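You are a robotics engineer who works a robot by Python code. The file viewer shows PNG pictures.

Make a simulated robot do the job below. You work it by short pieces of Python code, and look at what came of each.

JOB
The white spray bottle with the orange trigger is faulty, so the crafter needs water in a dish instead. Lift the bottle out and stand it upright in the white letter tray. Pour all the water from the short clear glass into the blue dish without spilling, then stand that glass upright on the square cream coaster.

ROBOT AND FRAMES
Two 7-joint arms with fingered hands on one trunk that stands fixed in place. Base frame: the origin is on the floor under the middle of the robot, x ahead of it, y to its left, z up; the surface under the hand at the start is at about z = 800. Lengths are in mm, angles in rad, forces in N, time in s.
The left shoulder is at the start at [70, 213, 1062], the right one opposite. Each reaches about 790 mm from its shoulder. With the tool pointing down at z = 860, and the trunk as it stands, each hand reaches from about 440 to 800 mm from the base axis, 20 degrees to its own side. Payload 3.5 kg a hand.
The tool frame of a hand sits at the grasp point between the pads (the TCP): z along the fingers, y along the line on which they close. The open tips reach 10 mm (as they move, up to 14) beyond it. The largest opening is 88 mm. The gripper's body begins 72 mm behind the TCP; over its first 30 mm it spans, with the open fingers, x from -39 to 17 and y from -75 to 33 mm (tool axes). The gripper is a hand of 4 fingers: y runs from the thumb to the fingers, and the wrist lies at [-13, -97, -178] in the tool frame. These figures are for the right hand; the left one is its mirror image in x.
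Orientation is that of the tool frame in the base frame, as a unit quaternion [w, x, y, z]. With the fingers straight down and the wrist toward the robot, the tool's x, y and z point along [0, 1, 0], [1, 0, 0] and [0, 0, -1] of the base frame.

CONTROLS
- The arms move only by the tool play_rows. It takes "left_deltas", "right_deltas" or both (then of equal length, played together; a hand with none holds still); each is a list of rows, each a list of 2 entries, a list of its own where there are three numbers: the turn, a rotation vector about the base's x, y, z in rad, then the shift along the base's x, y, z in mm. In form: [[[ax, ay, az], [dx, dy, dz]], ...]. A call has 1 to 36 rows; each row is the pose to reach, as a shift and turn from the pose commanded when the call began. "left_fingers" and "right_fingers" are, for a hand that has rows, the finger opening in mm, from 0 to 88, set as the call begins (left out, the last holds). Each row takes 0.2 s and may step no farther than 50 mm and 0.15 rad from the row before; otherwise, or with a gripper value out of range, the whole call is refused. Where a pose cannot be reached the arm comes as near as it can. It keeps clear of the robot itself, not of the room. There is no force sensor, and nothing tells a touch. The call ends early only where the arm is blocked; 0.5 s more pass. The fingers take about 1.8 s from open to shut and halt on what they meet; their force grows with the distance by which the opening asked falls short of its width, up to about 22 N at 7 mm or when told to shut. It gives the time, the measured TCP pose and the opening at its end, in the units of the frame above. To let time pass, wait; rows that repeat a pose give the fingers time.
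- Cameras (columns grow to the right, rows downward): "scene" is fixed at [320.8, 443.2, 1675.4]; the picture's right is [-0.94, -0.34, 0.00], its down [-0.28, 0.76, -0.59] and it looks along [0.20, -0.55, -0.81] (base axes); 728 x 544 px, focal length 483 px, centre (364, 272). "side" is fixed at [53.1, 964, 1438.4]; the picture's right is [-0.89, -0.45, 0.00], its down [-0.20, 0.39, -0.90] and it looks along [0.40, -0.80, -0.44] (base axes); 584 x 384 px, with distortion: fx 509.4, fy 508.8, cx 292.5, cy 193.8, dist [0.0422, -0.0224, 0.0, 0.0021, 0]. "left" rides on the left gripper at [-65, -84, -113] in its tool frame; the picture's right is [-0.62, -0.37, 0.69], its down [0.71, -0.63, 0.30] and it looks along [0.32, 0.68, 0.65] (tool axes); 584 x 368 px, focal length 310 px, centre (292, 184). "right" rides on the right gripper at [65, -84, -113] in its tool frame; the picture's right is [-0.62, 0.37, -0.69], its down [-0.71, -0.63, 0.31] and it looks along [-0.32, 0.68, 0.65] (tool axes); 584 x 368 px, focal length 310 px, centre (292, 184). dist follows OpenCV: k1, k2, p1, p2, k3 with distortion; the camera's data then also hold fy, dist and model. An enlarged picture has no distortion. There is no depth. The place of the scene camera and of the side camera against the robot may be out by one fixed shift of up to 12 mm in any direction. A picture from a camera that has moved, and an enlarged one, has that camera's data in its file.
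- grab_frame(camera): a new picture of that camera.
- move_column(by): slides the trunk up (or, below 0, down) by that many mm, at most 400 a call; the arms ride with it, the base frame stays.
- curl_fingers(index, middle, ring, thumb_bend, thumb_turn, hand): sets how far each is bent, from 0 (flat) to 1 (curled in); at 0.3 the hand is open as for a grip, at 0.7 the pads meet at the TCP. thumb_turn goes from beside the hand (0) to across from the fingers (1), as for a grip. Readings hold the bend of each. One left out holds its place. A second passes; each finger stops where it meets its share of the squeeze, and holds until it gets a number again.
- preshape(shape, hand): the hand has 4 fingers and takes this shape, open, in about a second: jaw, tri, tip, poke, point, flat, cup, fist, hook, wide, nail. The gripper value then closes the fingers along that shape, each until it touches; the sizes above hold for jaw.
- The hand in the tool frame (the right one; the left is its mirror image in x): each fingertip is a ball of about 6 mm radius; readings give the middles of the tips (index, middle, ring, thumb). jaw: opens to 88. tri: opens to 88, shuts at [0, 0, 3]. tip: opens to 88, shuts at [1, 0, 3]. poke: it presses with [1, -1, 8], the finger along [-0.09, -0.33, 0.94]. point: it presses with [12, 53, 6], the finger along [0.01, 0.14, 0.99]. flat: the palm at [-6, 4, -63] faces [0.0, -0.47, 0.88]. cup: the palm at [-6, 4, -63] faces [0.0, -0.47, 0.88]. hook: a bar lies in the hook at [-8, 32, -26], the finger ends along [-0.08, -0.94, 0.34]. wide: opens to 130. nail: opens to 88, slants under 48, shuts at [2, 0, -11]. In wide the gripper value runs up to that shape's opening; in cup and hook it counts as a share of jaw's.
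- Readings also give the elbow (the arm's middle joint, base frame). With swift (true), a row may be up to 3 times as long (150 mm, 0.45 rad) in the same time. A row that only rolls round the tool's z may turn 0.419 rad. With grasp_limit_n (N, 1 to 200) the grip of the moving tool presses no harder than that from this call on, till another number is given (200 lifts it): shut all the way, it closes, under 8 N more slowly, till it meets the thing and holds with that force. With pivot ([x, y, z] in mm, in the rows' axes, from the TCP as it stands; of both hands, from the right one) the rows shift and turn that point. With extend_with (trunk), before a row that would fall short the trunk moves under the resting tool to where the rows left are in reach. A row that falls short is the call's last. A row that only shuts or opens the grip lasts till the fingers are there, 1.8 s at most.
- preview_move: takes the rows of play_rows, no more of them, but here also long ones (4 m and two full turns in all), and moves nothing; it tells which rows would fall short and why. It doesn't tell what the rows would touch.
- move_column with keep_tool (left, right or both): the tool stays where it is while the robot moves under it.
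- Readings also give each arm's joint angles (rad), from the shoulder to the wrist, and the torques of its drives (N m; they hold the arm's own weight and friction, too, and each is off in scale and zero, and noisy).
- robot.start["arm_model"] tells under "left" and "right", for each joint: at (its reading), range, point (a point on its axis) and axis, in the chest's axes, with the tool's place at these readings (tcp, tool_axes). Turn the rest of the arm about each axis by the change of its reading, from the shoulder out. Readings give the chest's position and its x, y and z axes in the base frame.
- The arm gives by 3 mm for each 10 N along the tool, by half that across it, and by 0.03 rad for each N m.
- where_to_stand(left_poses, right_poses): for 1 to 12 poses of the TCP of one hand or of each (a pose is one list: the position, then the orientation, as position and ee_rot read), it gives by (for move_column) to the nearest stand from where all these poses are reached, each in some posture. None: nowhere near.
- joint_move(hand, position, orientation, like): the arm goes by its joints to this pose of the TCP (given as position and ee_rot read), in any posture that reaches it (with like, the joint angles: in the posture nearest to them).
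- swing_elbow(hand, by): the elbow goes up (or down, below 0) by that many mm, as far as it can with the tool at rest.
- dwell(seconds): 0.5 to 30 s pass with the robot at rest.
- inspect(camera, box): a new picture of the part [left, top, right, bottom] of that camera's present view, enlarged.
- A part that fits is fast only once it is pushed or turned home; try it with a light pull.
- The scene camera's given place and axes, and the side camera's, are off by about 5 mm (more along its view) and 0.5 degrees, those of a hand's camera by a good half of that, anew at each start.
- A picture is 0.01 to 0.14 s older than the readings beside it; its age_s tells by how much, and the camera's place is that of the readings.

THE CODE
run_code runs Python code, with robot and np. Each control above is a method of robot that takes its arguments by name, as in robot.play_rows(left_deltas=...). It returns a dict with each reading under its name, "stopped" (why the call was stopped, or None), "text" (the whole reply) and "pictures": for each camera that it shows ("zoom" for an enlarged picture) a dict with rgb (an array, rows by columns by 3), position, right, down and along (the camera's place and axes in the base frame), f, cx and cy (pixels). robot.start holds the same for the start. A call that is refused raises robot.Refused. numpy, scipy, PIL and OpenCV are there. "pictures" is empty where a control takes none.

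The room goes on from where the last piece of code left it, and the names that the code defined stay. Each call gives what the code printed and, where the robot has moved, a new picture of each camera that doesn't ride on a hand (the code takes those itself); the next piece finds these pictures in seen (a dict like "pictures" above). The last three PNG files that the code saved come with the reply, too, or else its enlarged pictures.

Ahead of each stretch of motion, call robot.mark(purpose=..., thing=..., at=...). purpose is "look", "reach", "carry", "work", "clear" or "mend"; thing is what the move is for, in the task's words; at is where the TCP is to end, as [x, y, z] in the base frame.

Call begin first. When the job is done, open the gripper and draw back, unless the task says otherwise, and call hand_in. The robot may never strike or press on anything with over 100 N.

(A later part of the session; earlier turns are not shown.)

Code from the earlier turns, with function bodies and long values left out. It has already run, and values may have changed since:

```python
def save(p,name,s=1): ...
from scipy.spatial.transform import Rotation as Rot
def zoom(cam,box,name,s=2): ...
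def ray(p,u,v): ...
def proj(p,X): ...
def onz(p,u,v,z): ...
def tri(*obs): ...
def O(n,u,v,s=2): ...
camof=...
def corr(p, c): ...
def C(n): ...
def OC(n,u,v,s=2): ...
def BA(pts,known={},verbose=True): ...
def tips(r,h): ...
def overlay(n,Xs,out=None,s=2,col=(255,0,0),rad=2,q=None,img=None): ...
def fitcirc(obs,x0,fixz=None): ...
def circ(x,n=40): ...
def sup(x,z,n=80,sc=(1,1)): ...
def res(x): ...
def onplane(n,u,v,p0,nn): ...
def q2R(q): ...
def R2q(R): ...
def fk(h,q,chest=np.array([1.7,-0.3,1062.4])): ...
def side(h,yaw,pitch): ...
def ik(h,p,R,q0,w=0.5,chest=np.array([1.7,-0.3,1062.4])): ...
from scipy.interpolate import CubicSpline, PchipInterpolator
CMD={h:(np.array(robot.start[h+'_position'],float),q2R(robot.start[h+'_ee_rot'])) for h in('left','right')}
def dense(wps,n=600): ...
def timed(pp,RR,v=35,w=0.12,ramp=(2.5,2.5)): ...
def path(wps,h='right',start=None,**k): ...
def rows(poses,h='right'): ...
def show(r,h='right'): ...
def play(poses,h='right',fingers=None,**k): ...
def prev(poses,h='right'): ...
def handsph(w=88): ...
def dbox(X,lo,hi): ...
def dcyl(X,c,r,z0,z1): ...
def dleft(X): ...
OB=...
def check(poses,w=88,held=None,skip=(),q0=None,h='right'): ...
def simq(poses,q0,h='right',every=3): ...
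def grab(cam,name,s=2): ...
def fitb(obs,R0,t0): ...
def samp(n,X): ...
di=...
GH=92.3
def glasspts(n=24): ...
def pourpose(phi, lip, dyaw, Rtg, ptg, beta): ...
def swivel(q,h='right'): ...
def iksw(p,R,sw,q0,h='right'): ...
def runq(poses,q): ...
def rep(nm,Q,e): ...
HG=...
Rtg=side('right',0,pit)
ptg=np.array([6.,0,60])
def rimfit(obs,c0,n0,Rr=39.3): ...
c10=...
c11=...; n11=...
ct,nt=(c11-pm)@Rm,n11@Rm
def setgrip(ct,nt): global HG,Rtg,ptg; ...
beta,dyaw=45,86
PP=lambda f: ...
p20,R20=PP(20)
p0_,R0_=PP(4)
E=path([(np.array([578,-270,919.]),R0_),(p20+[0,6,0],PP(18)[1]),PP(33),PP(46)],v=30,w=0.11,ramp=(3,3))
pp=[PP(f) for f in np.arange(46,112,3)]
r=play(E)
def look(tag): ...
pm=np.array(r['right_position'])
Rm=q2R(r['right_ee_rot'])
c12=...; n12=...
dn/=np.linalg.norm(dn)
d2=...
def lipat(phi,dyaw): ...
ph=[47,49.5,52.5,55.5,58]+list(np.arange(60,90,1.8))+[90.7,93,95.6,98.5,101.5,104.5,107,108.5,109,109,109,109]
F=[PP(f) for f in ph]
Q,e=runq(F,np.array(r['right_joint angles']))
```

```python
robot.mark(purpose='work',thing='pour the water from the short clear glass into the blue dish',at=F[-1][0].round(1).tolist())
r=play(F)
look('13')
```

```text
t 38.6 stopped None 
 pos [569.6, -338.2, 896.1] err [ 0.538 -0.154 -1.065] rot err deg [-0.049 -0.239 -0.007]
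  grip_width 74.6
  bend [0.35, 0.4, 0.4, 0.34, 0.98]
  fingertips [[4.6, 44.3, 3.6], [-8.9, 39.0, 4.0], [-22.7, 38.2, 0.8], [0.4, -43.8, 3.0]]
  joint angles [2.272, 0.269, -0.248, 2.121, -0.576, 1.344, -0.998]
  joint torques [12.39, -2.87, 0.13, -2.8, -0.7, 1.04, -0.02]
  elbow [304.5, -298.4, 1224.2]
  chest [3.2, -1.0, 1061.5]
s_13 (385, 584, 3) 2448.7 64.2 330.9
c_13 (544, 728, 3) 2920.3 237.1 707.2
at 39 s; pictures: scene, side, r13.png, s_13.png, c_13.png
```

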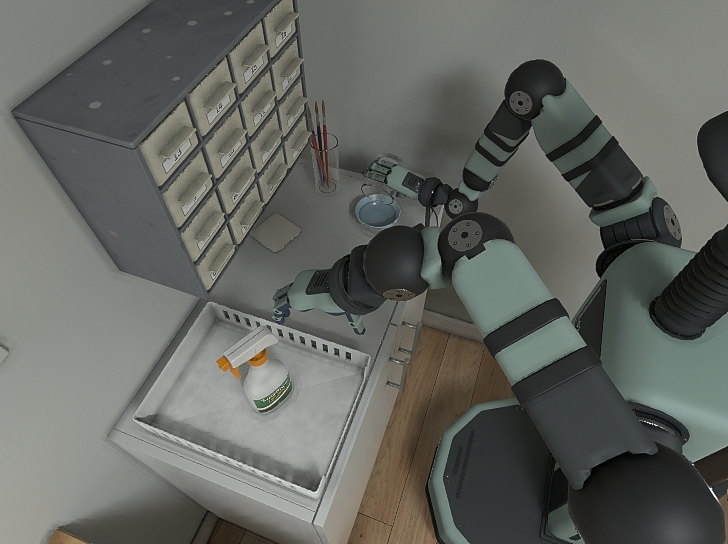

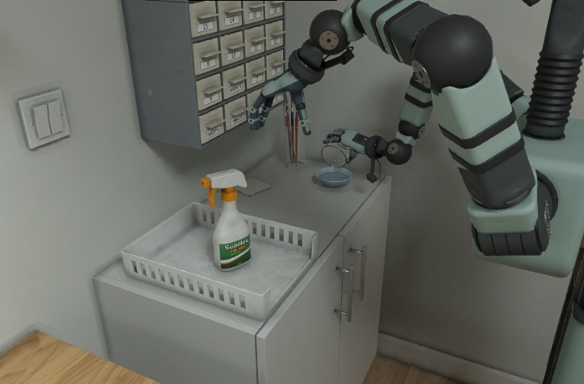

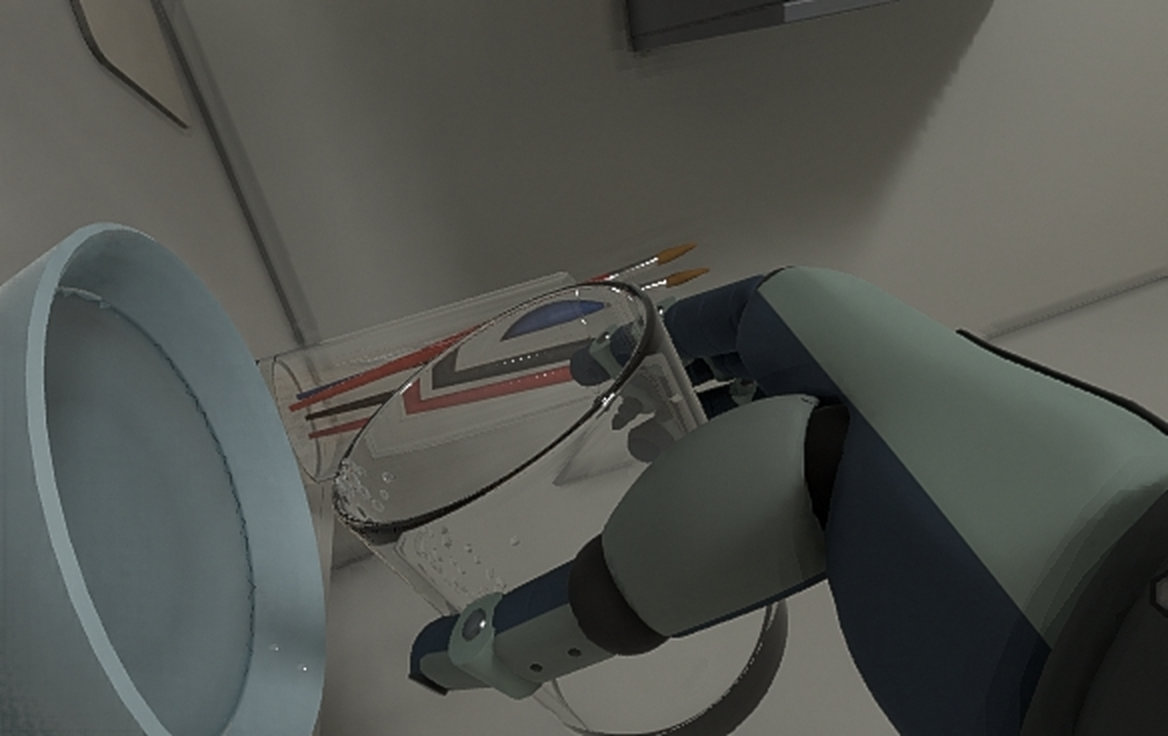

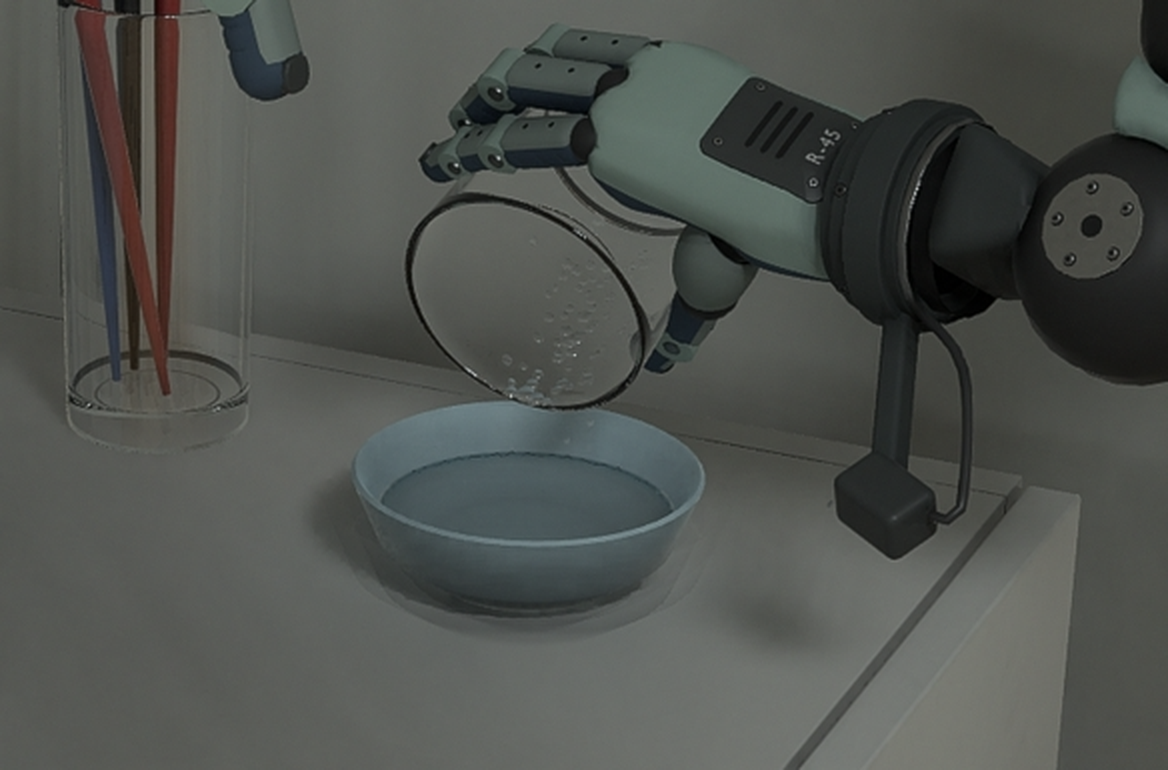

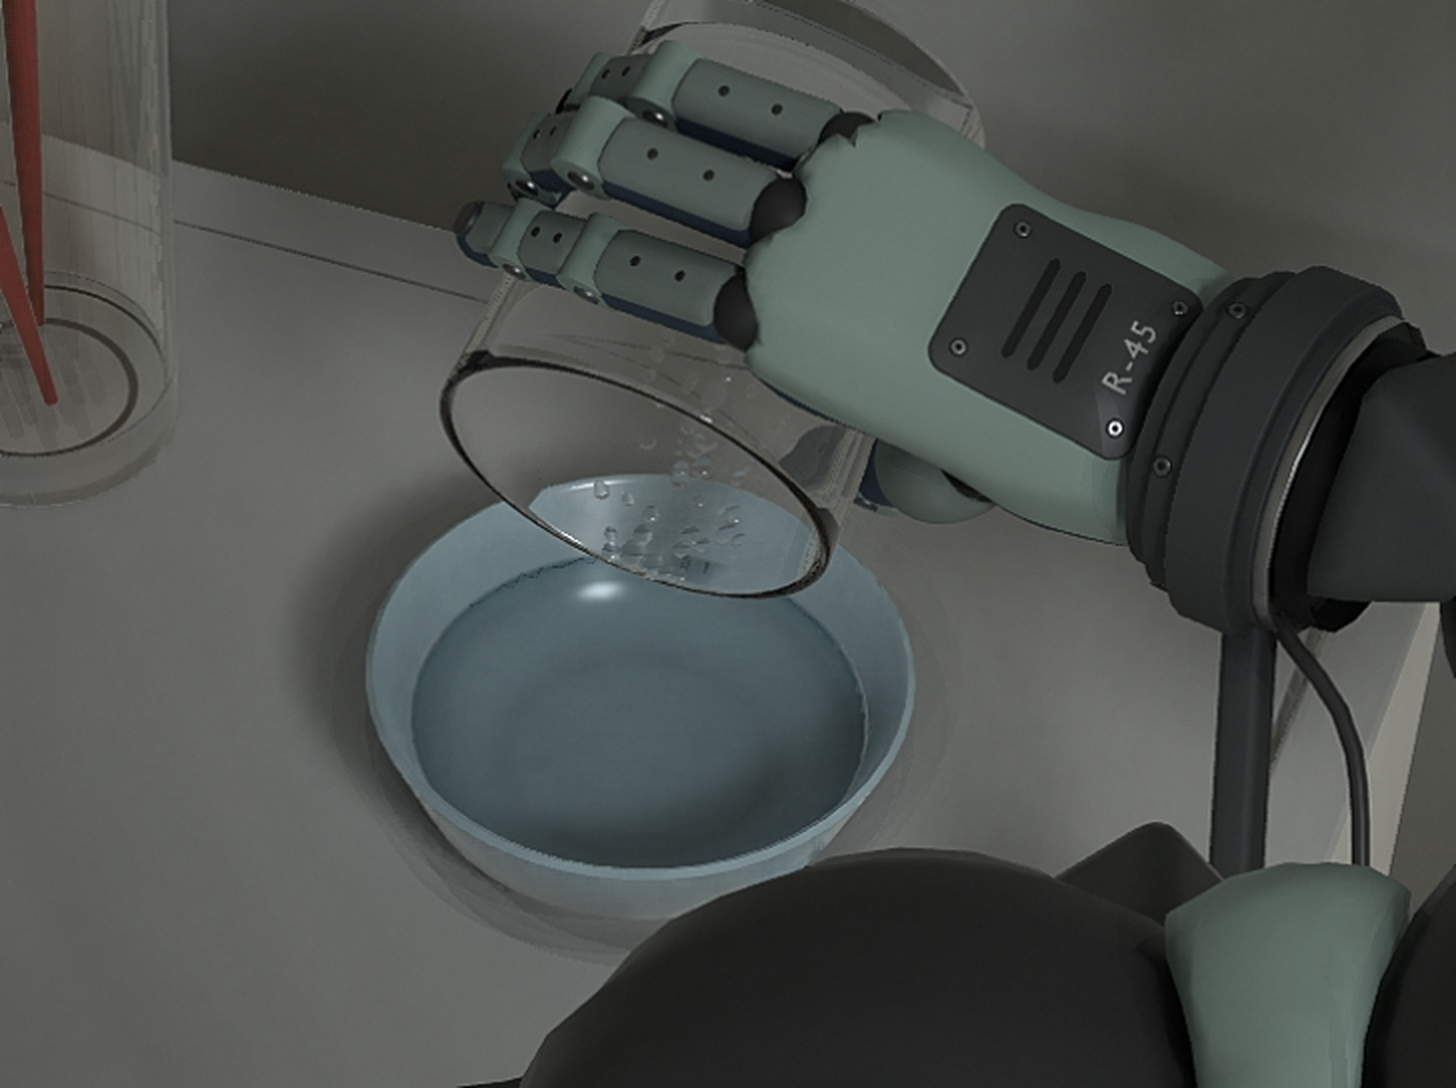

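```python
cl=tri(OC('c_4',186,133),OC('s_4z',231,445),OC('r_a',711,328)); print(cl)
cr=tri(OC('c_4',649,96),OC('s_8',190,456),OC('r_a',655,530),OC('r8',605,430)); print(cr)
cf=tri(OC('c_1',558,463),OC('s_8',38,383),OC('r_a',792,487),OC('r8',594,361)); print(cf)
cn=tri(OC('c_1',556,932),OC('s_4z',375,512),OC('r_a',556,352)); print(cn)
CO=np.mean([cl[0],cr[0],cf[0],cn[0]],axis=0); print('coaster',CO)
pm=np.array(r['right_position']);Rm=q2R(r['right_ee_rot'])
c13,n13=rimfit({'r13':[(336,500),(382,406),(470,335),(600,283),(652,315),(610,400),(500,482),(385,531)],'s_13':[(408,268),(647,330),(485,195),(560,406)],'c_13':[(445,410),(490,362),(765,594),(829,550),(650,398)]},pm+Rm@ct,Rm@nt)
ct,nt=(c13-pm)@Rm,n13@Rm; print('in tool',ct,nt); setgrip(ct,nt)
def upright(base,yaw):
    Rg=Rot.from_euler('z',yaw,degrees=True).as_matrix(); return np.array(base,float)+Rg@ptg,Rg@Rtg
cy=26
above=upright([CO[0],CO[1],CO[2]+12],cy)
w1=PP(80); w2=PP(45); w3=PP(15)
G=path([(w1[0]+[0,8,16],w1[1]),(w2[0]+[6,42,18],w2[1]),(np.array([610,-280,926.]),w3[1]),upright([690,-222,848],32),upright([760,-194,826],27),above],v=34,w=0.135,ramp=(2.5,3))
print(len(G)); check(G,76,HG,skip=('glass',))
Q,e=runq(G,np.array(r['right_joint angles'])); rep('to coaster',Q,e); prev(G+[upright(CO-[0,0,2],cy)])
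for p,R in G: print(np.round(p),round(np.degrees(np.arccos((R@nt)[2])),1))
```

```text
(array([ 834.001, -162.618,  801.135]), [0.7, 1.0, 1.6])
(array([ 725.879, -217.715,  800.242]), [0.5, 0.5, 1.1, 0.8])
(array([ 806.061, -245.788,  800.527]), [0.8, 1.8, 0.8, 2.4])
(array([ 752.986, -134.617,  802.546]), [0.9, 0.7, 0.3])
coaster [ 779.732 -190.184  801.113]
rim [ 566.966 -306.879  890.571] axis [ 0.074  0.947 -0.314] res [ 0.7  1.   0.5  0.  -1.  -0.2 -1.3  0.5 -0.3  1.5  0.9 -0.8 -0.4  0.8 -1.   0.5 -0.3]
in tool [ 29.578  -0.022 -11.988] [ 0.985  0.011 -0.171]
tcp in glass [ 6.75  -0.352 61.109]
22
{('hand', 'cab'): (68.1, 20, 18), ('hand', 'counter'): (39.5, 21, 15), ('hand', 'wall'): (35.3, 21, 0), ('hand', 'dish'): (24.1, 2, 3), ('hand', 'tall'): (41.1, 14, 4), ('held', 'counter'): (14.6, 21, 2), ('held', 'wall'): (31.7, 21, 238), ('held', 'dish'): (20.5, 0, 219), ('held', 'tall'): (55.9, 14, 210)}
   to coaster e0.0 j2 0.29..0.64 j5 -0.91..0.06 j6 0.82..1.31 j7 -0.99..0.68 step 0.18 elb y -392..-282 [ 357. -282. 1050.]
23 every row is in reach
right fingertips at the last pose, as now bent (base frame): [[809.0, -225.0, 865.0], [805.0, -221.0, 851.0], [800.0, -224.0, 838.0], [769.0, -146.0, 859.0]]
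[ 569. -340.  897.] 106.8
[ 568. -344.  897.] 102.4
[ 568. -349.  897.] 95.4
[ 567. -352.  898.] 88.1
[ 567. -354.  898.] 80.7
[ 567. -353.  901.] 73.4
[ 568. -349.  907.] 66.0
[ 569. -344.  914.] 58.7
[ 571. -338.  921.] 51.3
[ 572. -331.  924.] 44.0
[ 577. -322.  925.] 36.7
[ 585. -311.  925.] 29.3
[ 596. -297.  926.] 22.0
[ 611. -279.  926.] 14.6
[ 634. -259.  923.] 8.0
[ 660. -240.  917.] 3.1
[ 687. -223.  911.] 0.2
[ 715. -209.  904.] 0.0
[ 744. -198.  896.] 0.0
[ 768. -191.  886.] 0.0
[ 782. -188.  877.] 0.0
code41:18: RuntimeWarning: invalid value encountered in arccos
  for p,R in G: print(np.round(p),round(np.degrees(np.arccos((R@nt)[2])),1))
[ 786. -188.  874.] nan
at 39 s; pictures: scene, side
```

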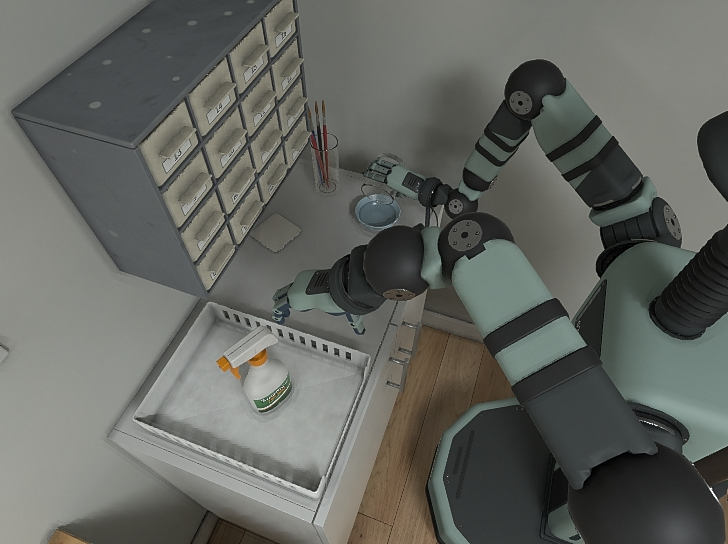

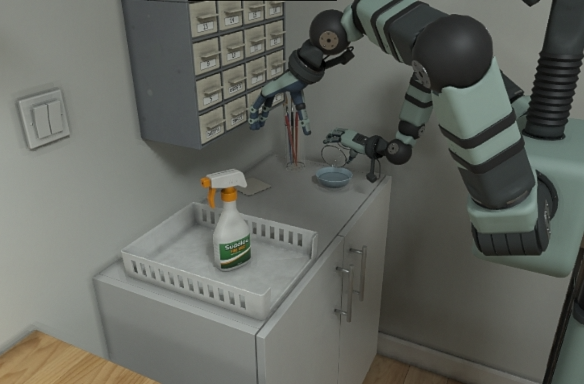

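```python
robot.mark(purpose='carry',thing='short clear glass to the square cream coaster',at=upright(CO,cy)[0].round(1).tolist())
r=play(G)
grab('right','r14')
zoom('side',[215,135,305,210],'s_14'); camof['s_14']='side'
zoom('scene',[235,180,325,265],'c_14'); camof['c_14']='scene'
```

```text
t 44.1 stopped None 
 pos [784.8, -188.7, 875.1] err [-1.153 -1.158  0.878] rot err deg [-0.133 -0.163 -0.037]
  grip_width 74.8
  bend [0.35, 0.39, 0.4, 0.35, 0.98]
  fingertips [[4.6, 44.3, 3.6], [-8.9, 39.0, 4.0], [-24.2, 39.1, 1.0], [1.5, -42.9, 3.2]]
  joint angles [1.627, 0.302, 0.763, 1.045, 0.079, 0.845, 0.738]
  joint torques [18.64, 0.5, 4.68, -3.87, -1.11, 0.8, 0.01]
  elbow [357.2, -283.5, 1060.2]
  chest [4.6, 0.3, 1062.6]
s_14 (385, 584, 3) 2613.9 458.7 301.7
c_14 (544, 728, 3) 3092.1 901.6 588.8
at 44 s; pictures: scene, side, r14.png, s_14.png, c_14.png
```

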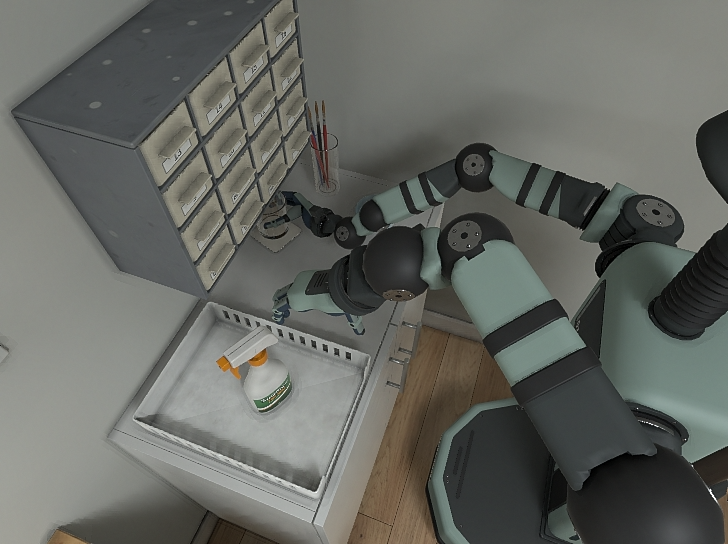

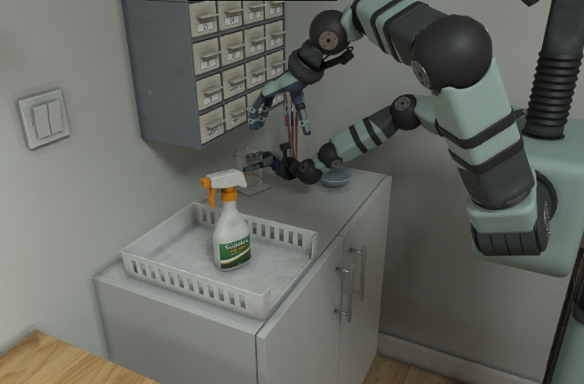

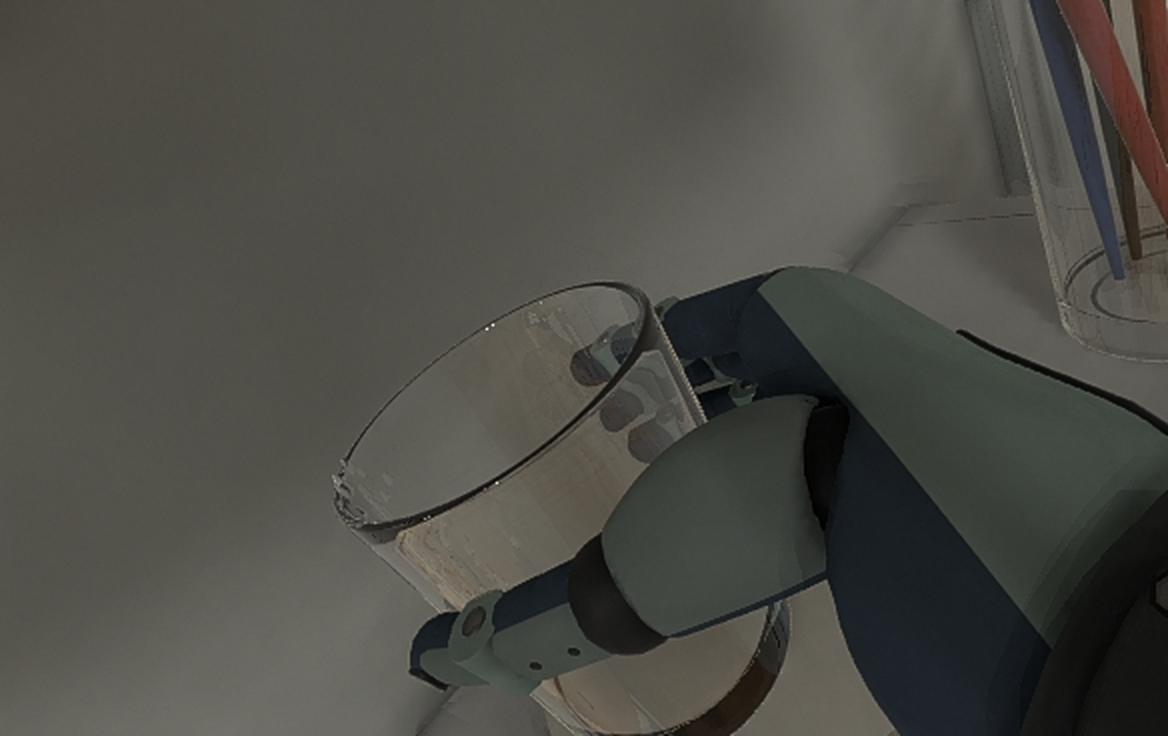

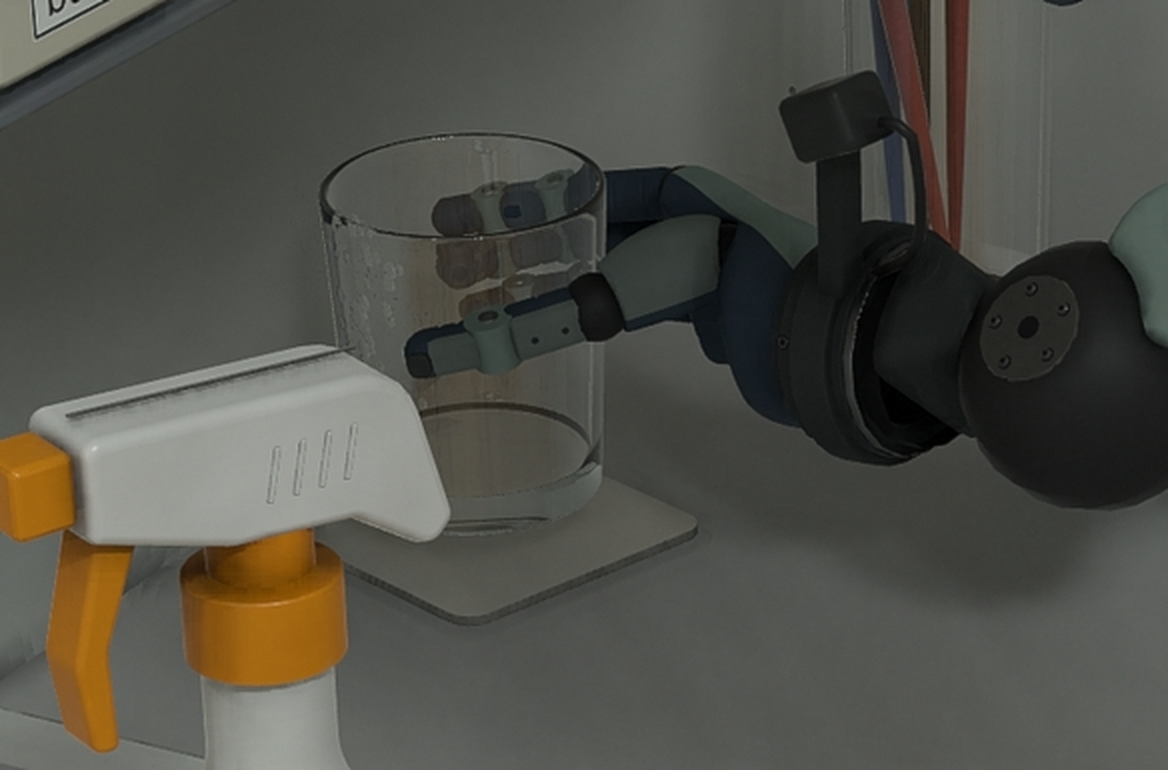

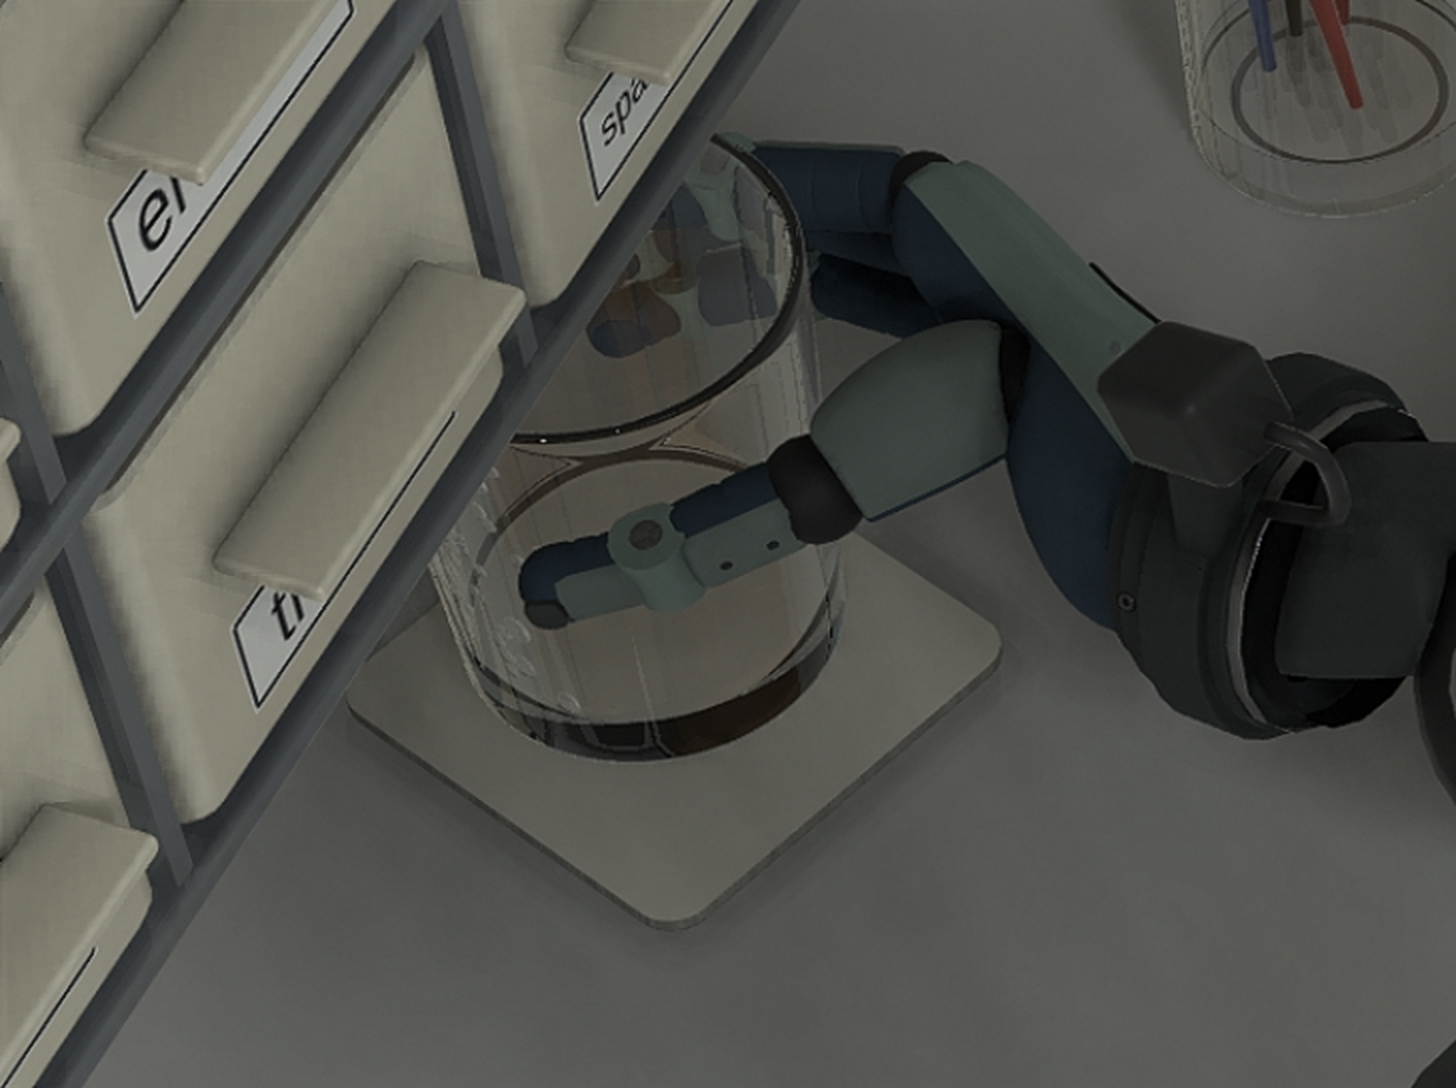

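```python
pm=np.array(r['right_position']);Rm=q2R(r['right_ee_rot'])
c14,n14=rimfit({'r14':[(336,497),(382,406),(470,335),(600,283),(650,315),(608,398),(500,479),(385,528)],'s_14':[(321,190),(604,182),(462,134),(462,236)],'c_14':[(800,255),(560,440),(735,375),(750,160)]},pm+Rm@ct,Rm@nt)
print('in tool',(c14-pm)@Rm,n14@Rm,'base by rim',c14-GH*n14)
bb,e=fitcirc({'c_14':[(650,762),(550,745),(760,733),(825,672),(490,705)],'s_14':[(480,537),(560,522),(600,490)],'r14':[(789,625),(770,690),(735,728)]},[779,-191,814,35]); print(bb,e)
overlay('c_14',np.r_[circ([*(c14-GH*n14),35]),[CO]],rad=1.5); None
```

```text
rim [ 782.835 -190.031  906.225] axis [-0.009 -0.005  1.   ] res [-0.3  0.4  0.2  0.6  0.5  0.3 -1.   0.2  0.1 -0.  -0.5  0.1  0.   0.7  0.1 -0.4]
in tool [30.267  0.778 -7.594] [ 0.984  0.014 -0.18 ] base by rim [ 783.69  -189.611  813.93 ]
[ 782.339 -191.453  812.774   34.356] [-0.2 -0.4  0.4  0.4  0.3  0.1  0.2  0.4 -0.4 -0.2 -0.5]
at 44 s; pictures: c_14_ov.png
```

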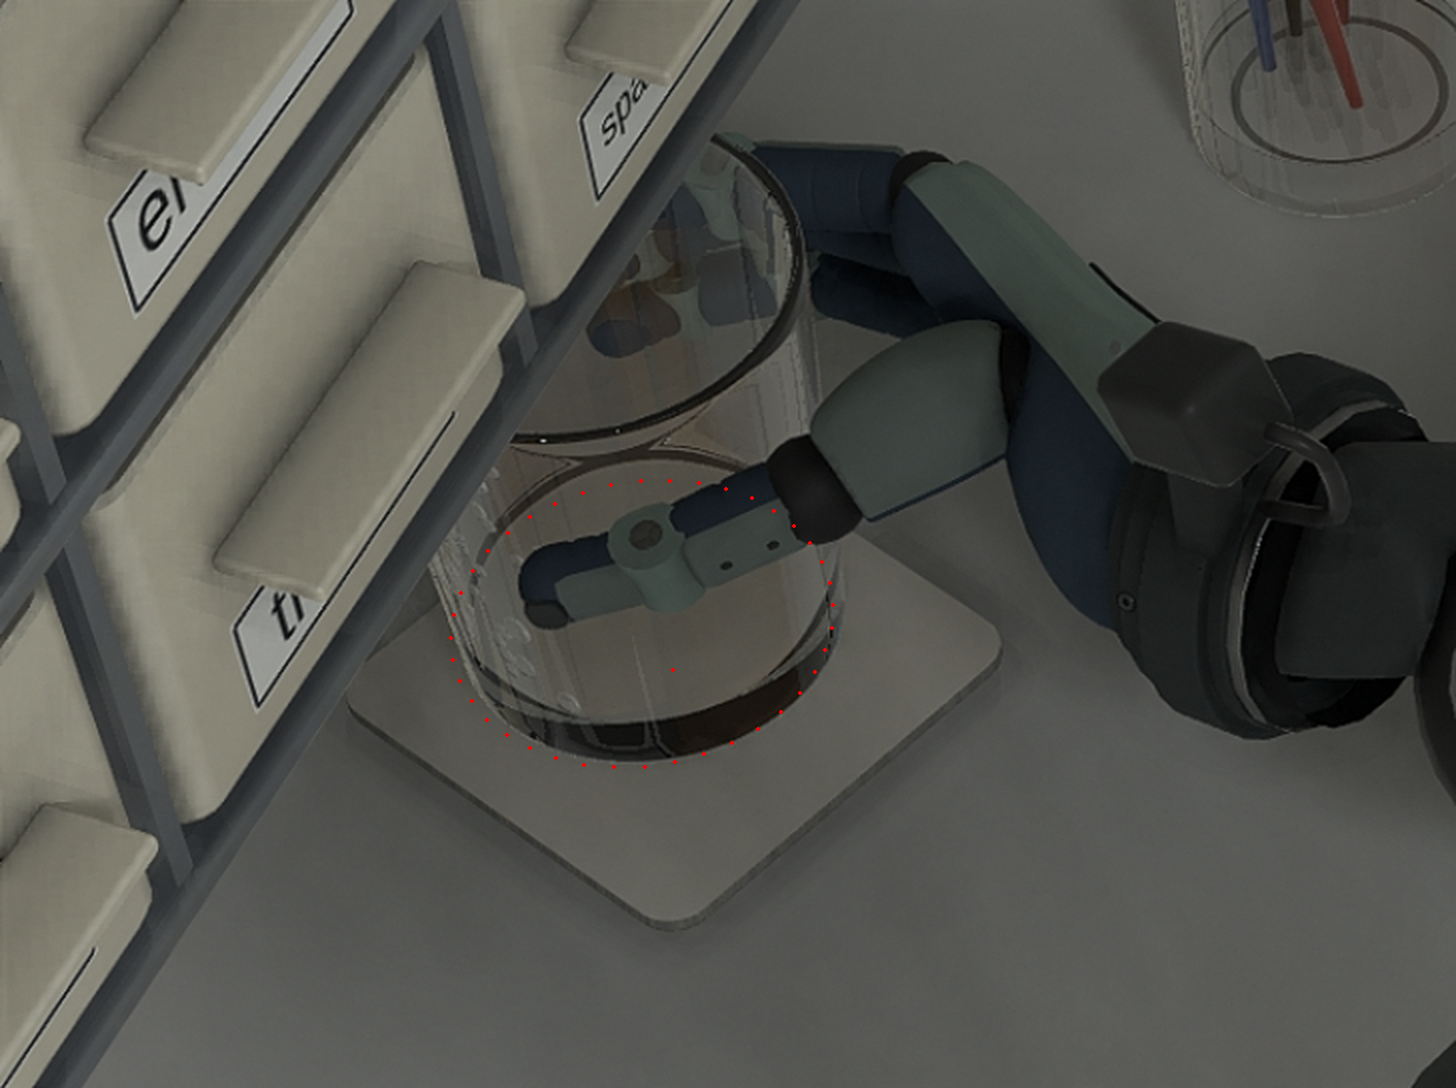

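```python
p,R=CMD['right']
H=[(p+[-1.5,0.4,-3],R),(p+[-2.8,0.8,-7.5],R),(p+[-3,0.8,-11],R),(p+[-3,0.8,-13.2],R)]
r=play(H)
zoom('side',[215,135,305,210],'s_15'); camof['s_15']='side'
zoom('scene',[235,180,325,265],'c_15'); camof['c_15']='scene'
```

```text
t 45.2 stopped None 
 pos [782.2, -187.9, 863.0] err [-0.753 -1.158  1.978] rot err deg [ 0.06  -0.284 -0.046]
  grip_width 75.0
  bend [0.35, 0.39, 0.4, 0.35, 0.98]
  fingertips [[4.6, 44.3, 3.6], [-8.9, 39.0, 4.0], [-23.0, 38.8, 0.4], [0.2, -43.1, 2.8]]
  joint angles [1.602, 0.293, 0.752, 1.033, 0.059, 0.857, 0.742]
  joint torques [15.9, -0.59, 3.7, -3.28, -0.72, 0.38, -0.08]
  elbow [358.1, -281.2, 1049.6]
  chest [4.1, 0.4, 1062.9]
s_15 (385, 584, 3) 2613.9 458.7 301.7
c_15 (544, 728, 3) 3092.1 901.6 588.8
at 45 s; pictures: scene, side, s_15.png, c_15.png
```

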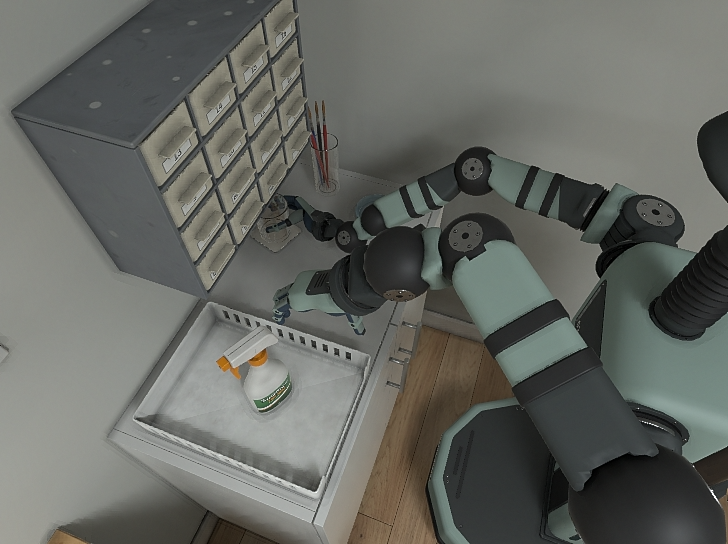

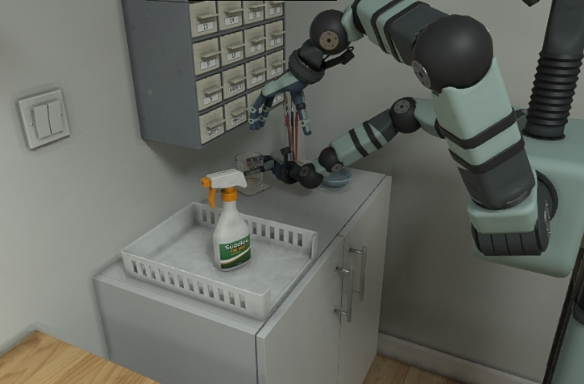

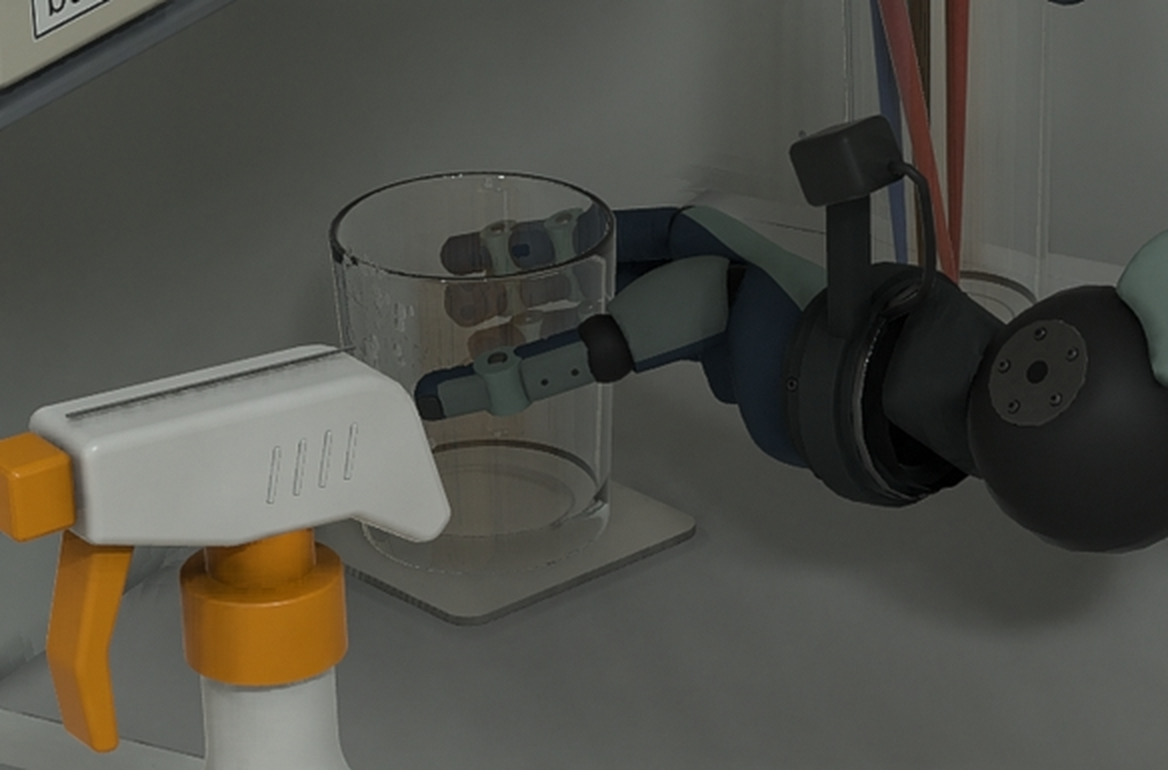

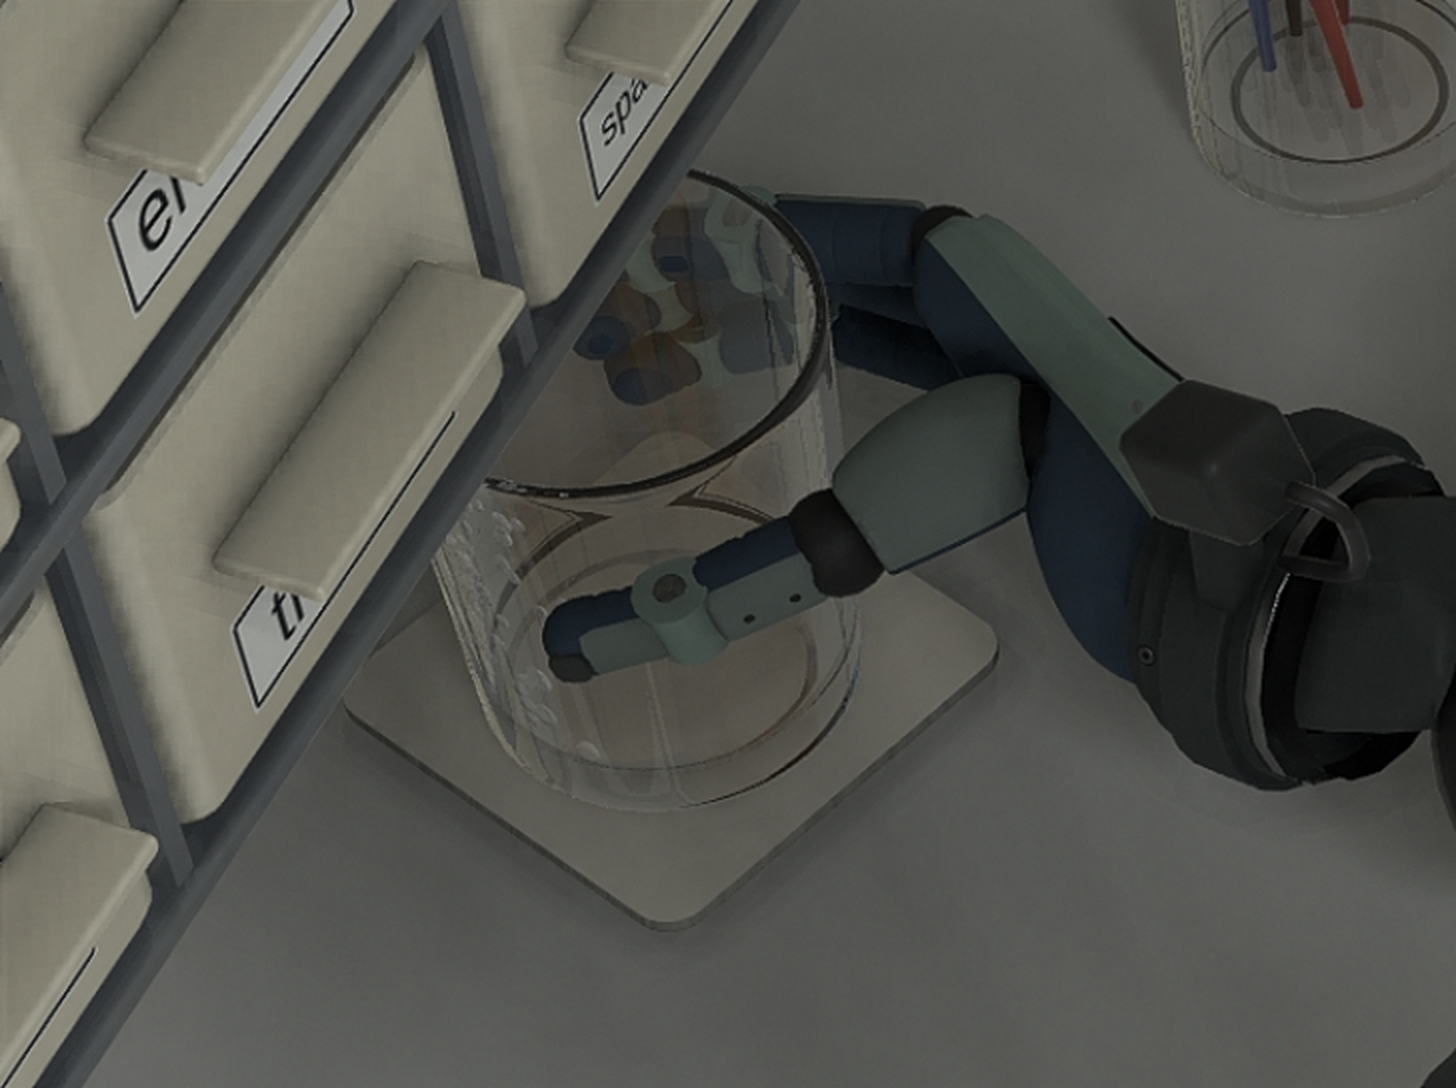

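```python
OB['glass']=lambda X:dcyl(X,[780,-190],40,798,895)
p,R=CMD['right']; f=np.array([np.cos(np.radians(cy)),np.sin(np.radians(cy)),0])
K=path([(p-60*f+[0,0,14],R),(np.array([660,-222,925.]),side('right',28,14)),(np.array([590,-215,990.]),side('right',30,20))],v=32,ramp=(3,3))
check(K,110); Q,e=runq(K,np.array(r['right_joint angles'])); rep('back',Q,e); prev(K)
robot.mark(purpose='clear',thing='short clear glass',at=K[-1][0].round(1).tolist())
r=play([CMD['right']],fingers=110)
zoom('scene',[235,180,325,265],'c_16'); camof['c_16']='scene'
```

```text
{('hand', 'counter'): (26.7, 0, 15), ('hand', 'wall'): (35.1, 0, 0), ('hand', 'glass'): (8.3, 0, 4), ('hand', 'dish'): (23.9, 2, 15), ('hand', 'tall'): (44.6, 3, 6)}
   back e0.0 j2 0.30..0.83 j5 -0.01..0.86 j6 0.85..1.08 j7 0.68..1.01 step 0.24 elb y -415..-280 [ 256. -414. 1175.]
11 every row is in reach
right fingertips at the last pose, as now bent (base frame): [[617.0, -250.0, 993.0], [610.0, -248.0, 980.0], [603.0, -252.0, 968.0], [571.0, -176.0, 989.0]]
t 47.2 stopped None 
 pos [782.5, -186.7, 861.4] err [-0.453  0.042  0.378] rot err deg [-0.098  0.01  -0.126]
  grip_width 110.4
  bend [0.23, 0.23, 0.21, 0.0, 1.0]
  fingertips [[5.2, 59.5, -4.4], [-9.9, 60.9, -3.7], [-22.3, 61.7, -7.3], [0.2, -61.0, -5.2]]
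  joint angles [1.602, 0.291, 0.752, 1.033, 0.061, 0.857, 0.742]
  joint torques [16.63, 0.12, 3.84, -3.05, -0.79, 0.51, -0.03]
  elbow [359.1, -280.0, 1051.0]
  chest [4.3, 0.4, 1062.9]
c_16 (544, 728, 3) 3092.1 901.6 588.8
at 47 s; pictures: scene, side, c_16.png
```

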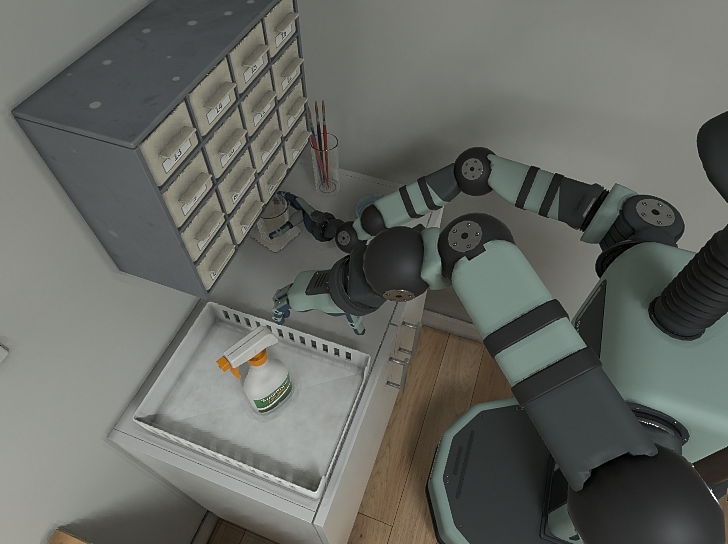

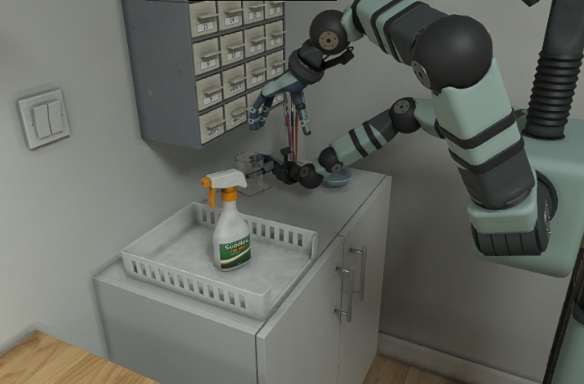

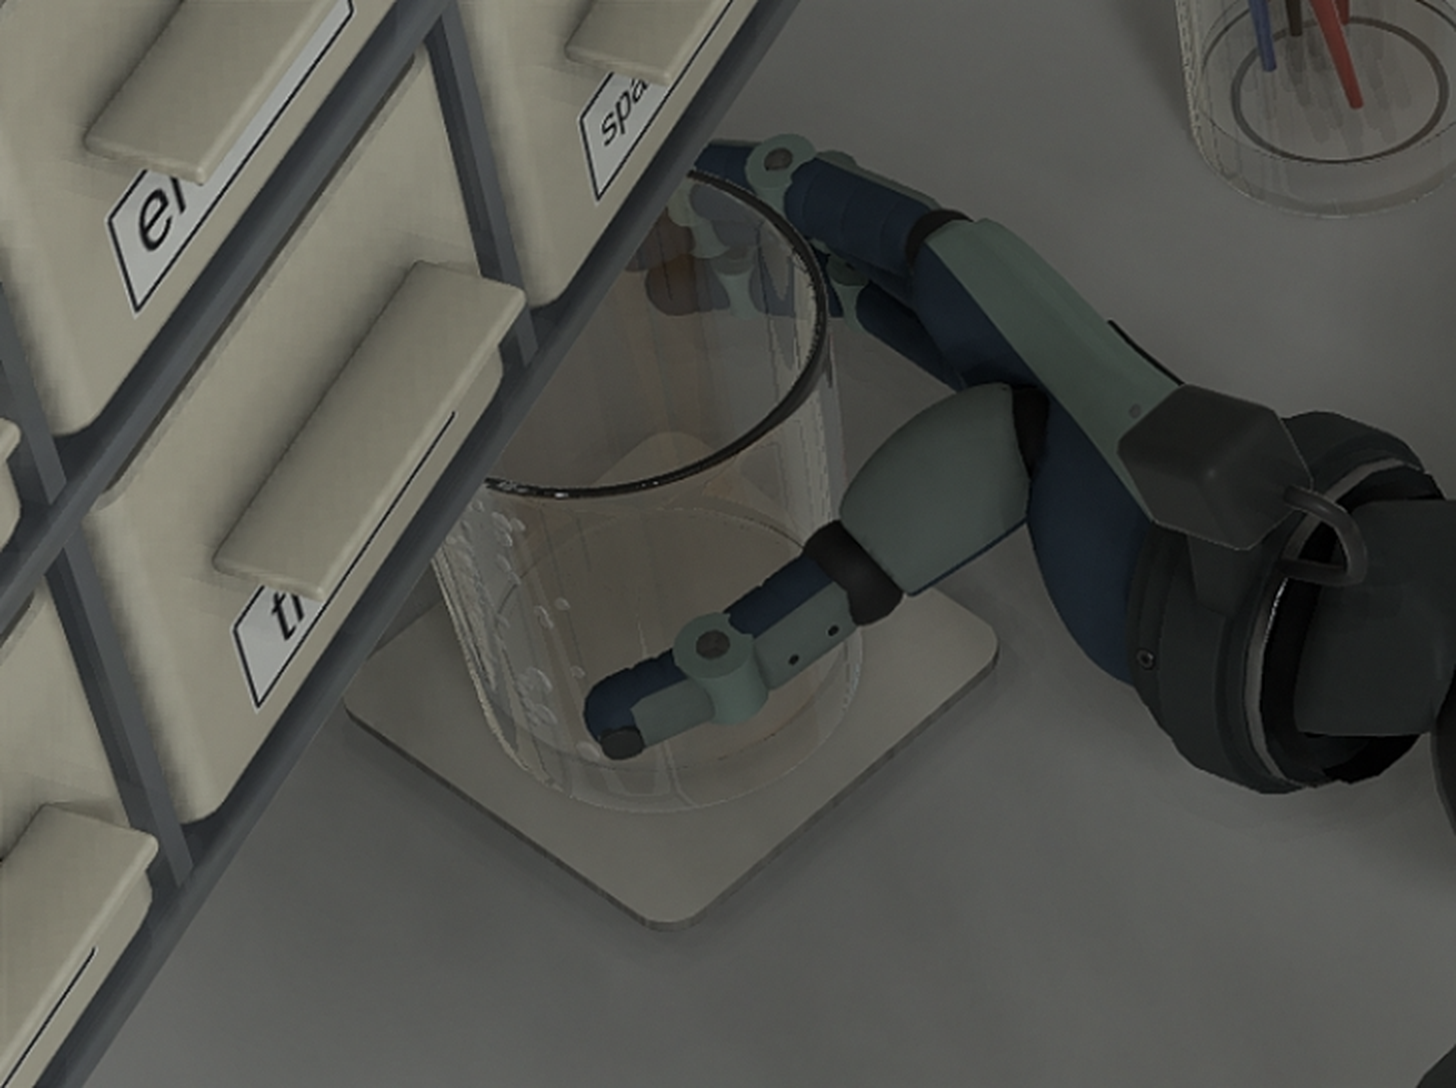

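```python
K=path([(p-58*f+[0,2,22],R),(np.array([660,-215,932.]),side('right',28,14)),(np.array([590,-210,990.]),side('right',30,20))],v=32,ramp=(3,3))
check(K,110)
r=play(K)
zoom('side',[185,130,395,285],'s_end'); camof['s_end']='side'
zoom('scene',[235,150,435,300],'c_end'); camof['c_end']='scene'
grab('right','r_end');None
```

```text
{('hand', 'counter'): (27.6, 0, 15), ('hand', 'wall'): (34.9, 0, 0), ('hand', 'glass'): (8.1, 0, 4), ('hand', 'dish'): (29.7, 2, 15), ('hand', 'tall'): (48.6, 3, 6)}
t 50.5 stopped None 
 pos [590.1, -210.0, 990.1] err [0.1 0.  0.1] rot err deg [ 0.097 -0.016 -0.246]
  grip_width 110.4
  bend [0.23, 0.23, 0.21, 0.0, 1.0]
  fingertips [[5.2, 59.5, -4.4], [-9.9, 60.9, -3.7], [-22.3, 61.7, -7.3], [0.2, -61.0, -5.2]]
  joint angles [2.086, 0.848, 1.084, 2.155, 1.005, 1.045, 1.045]
  joint torques [10.5, -2.56, 5.81, -1.35, -0.26, 0.71, 0.01]
  elbow [262.8, -417.1, 1154.2]
  chest [2.2, -0.7, 1061.6]
s_end (385, 584, 3) 1265.6 298.4 158.4
c_end (544, 728, 3) 1752.2 469.2 442.5
at 51 s; pictures: scene, side, s_end.png, c_end.png, r_end.png
```

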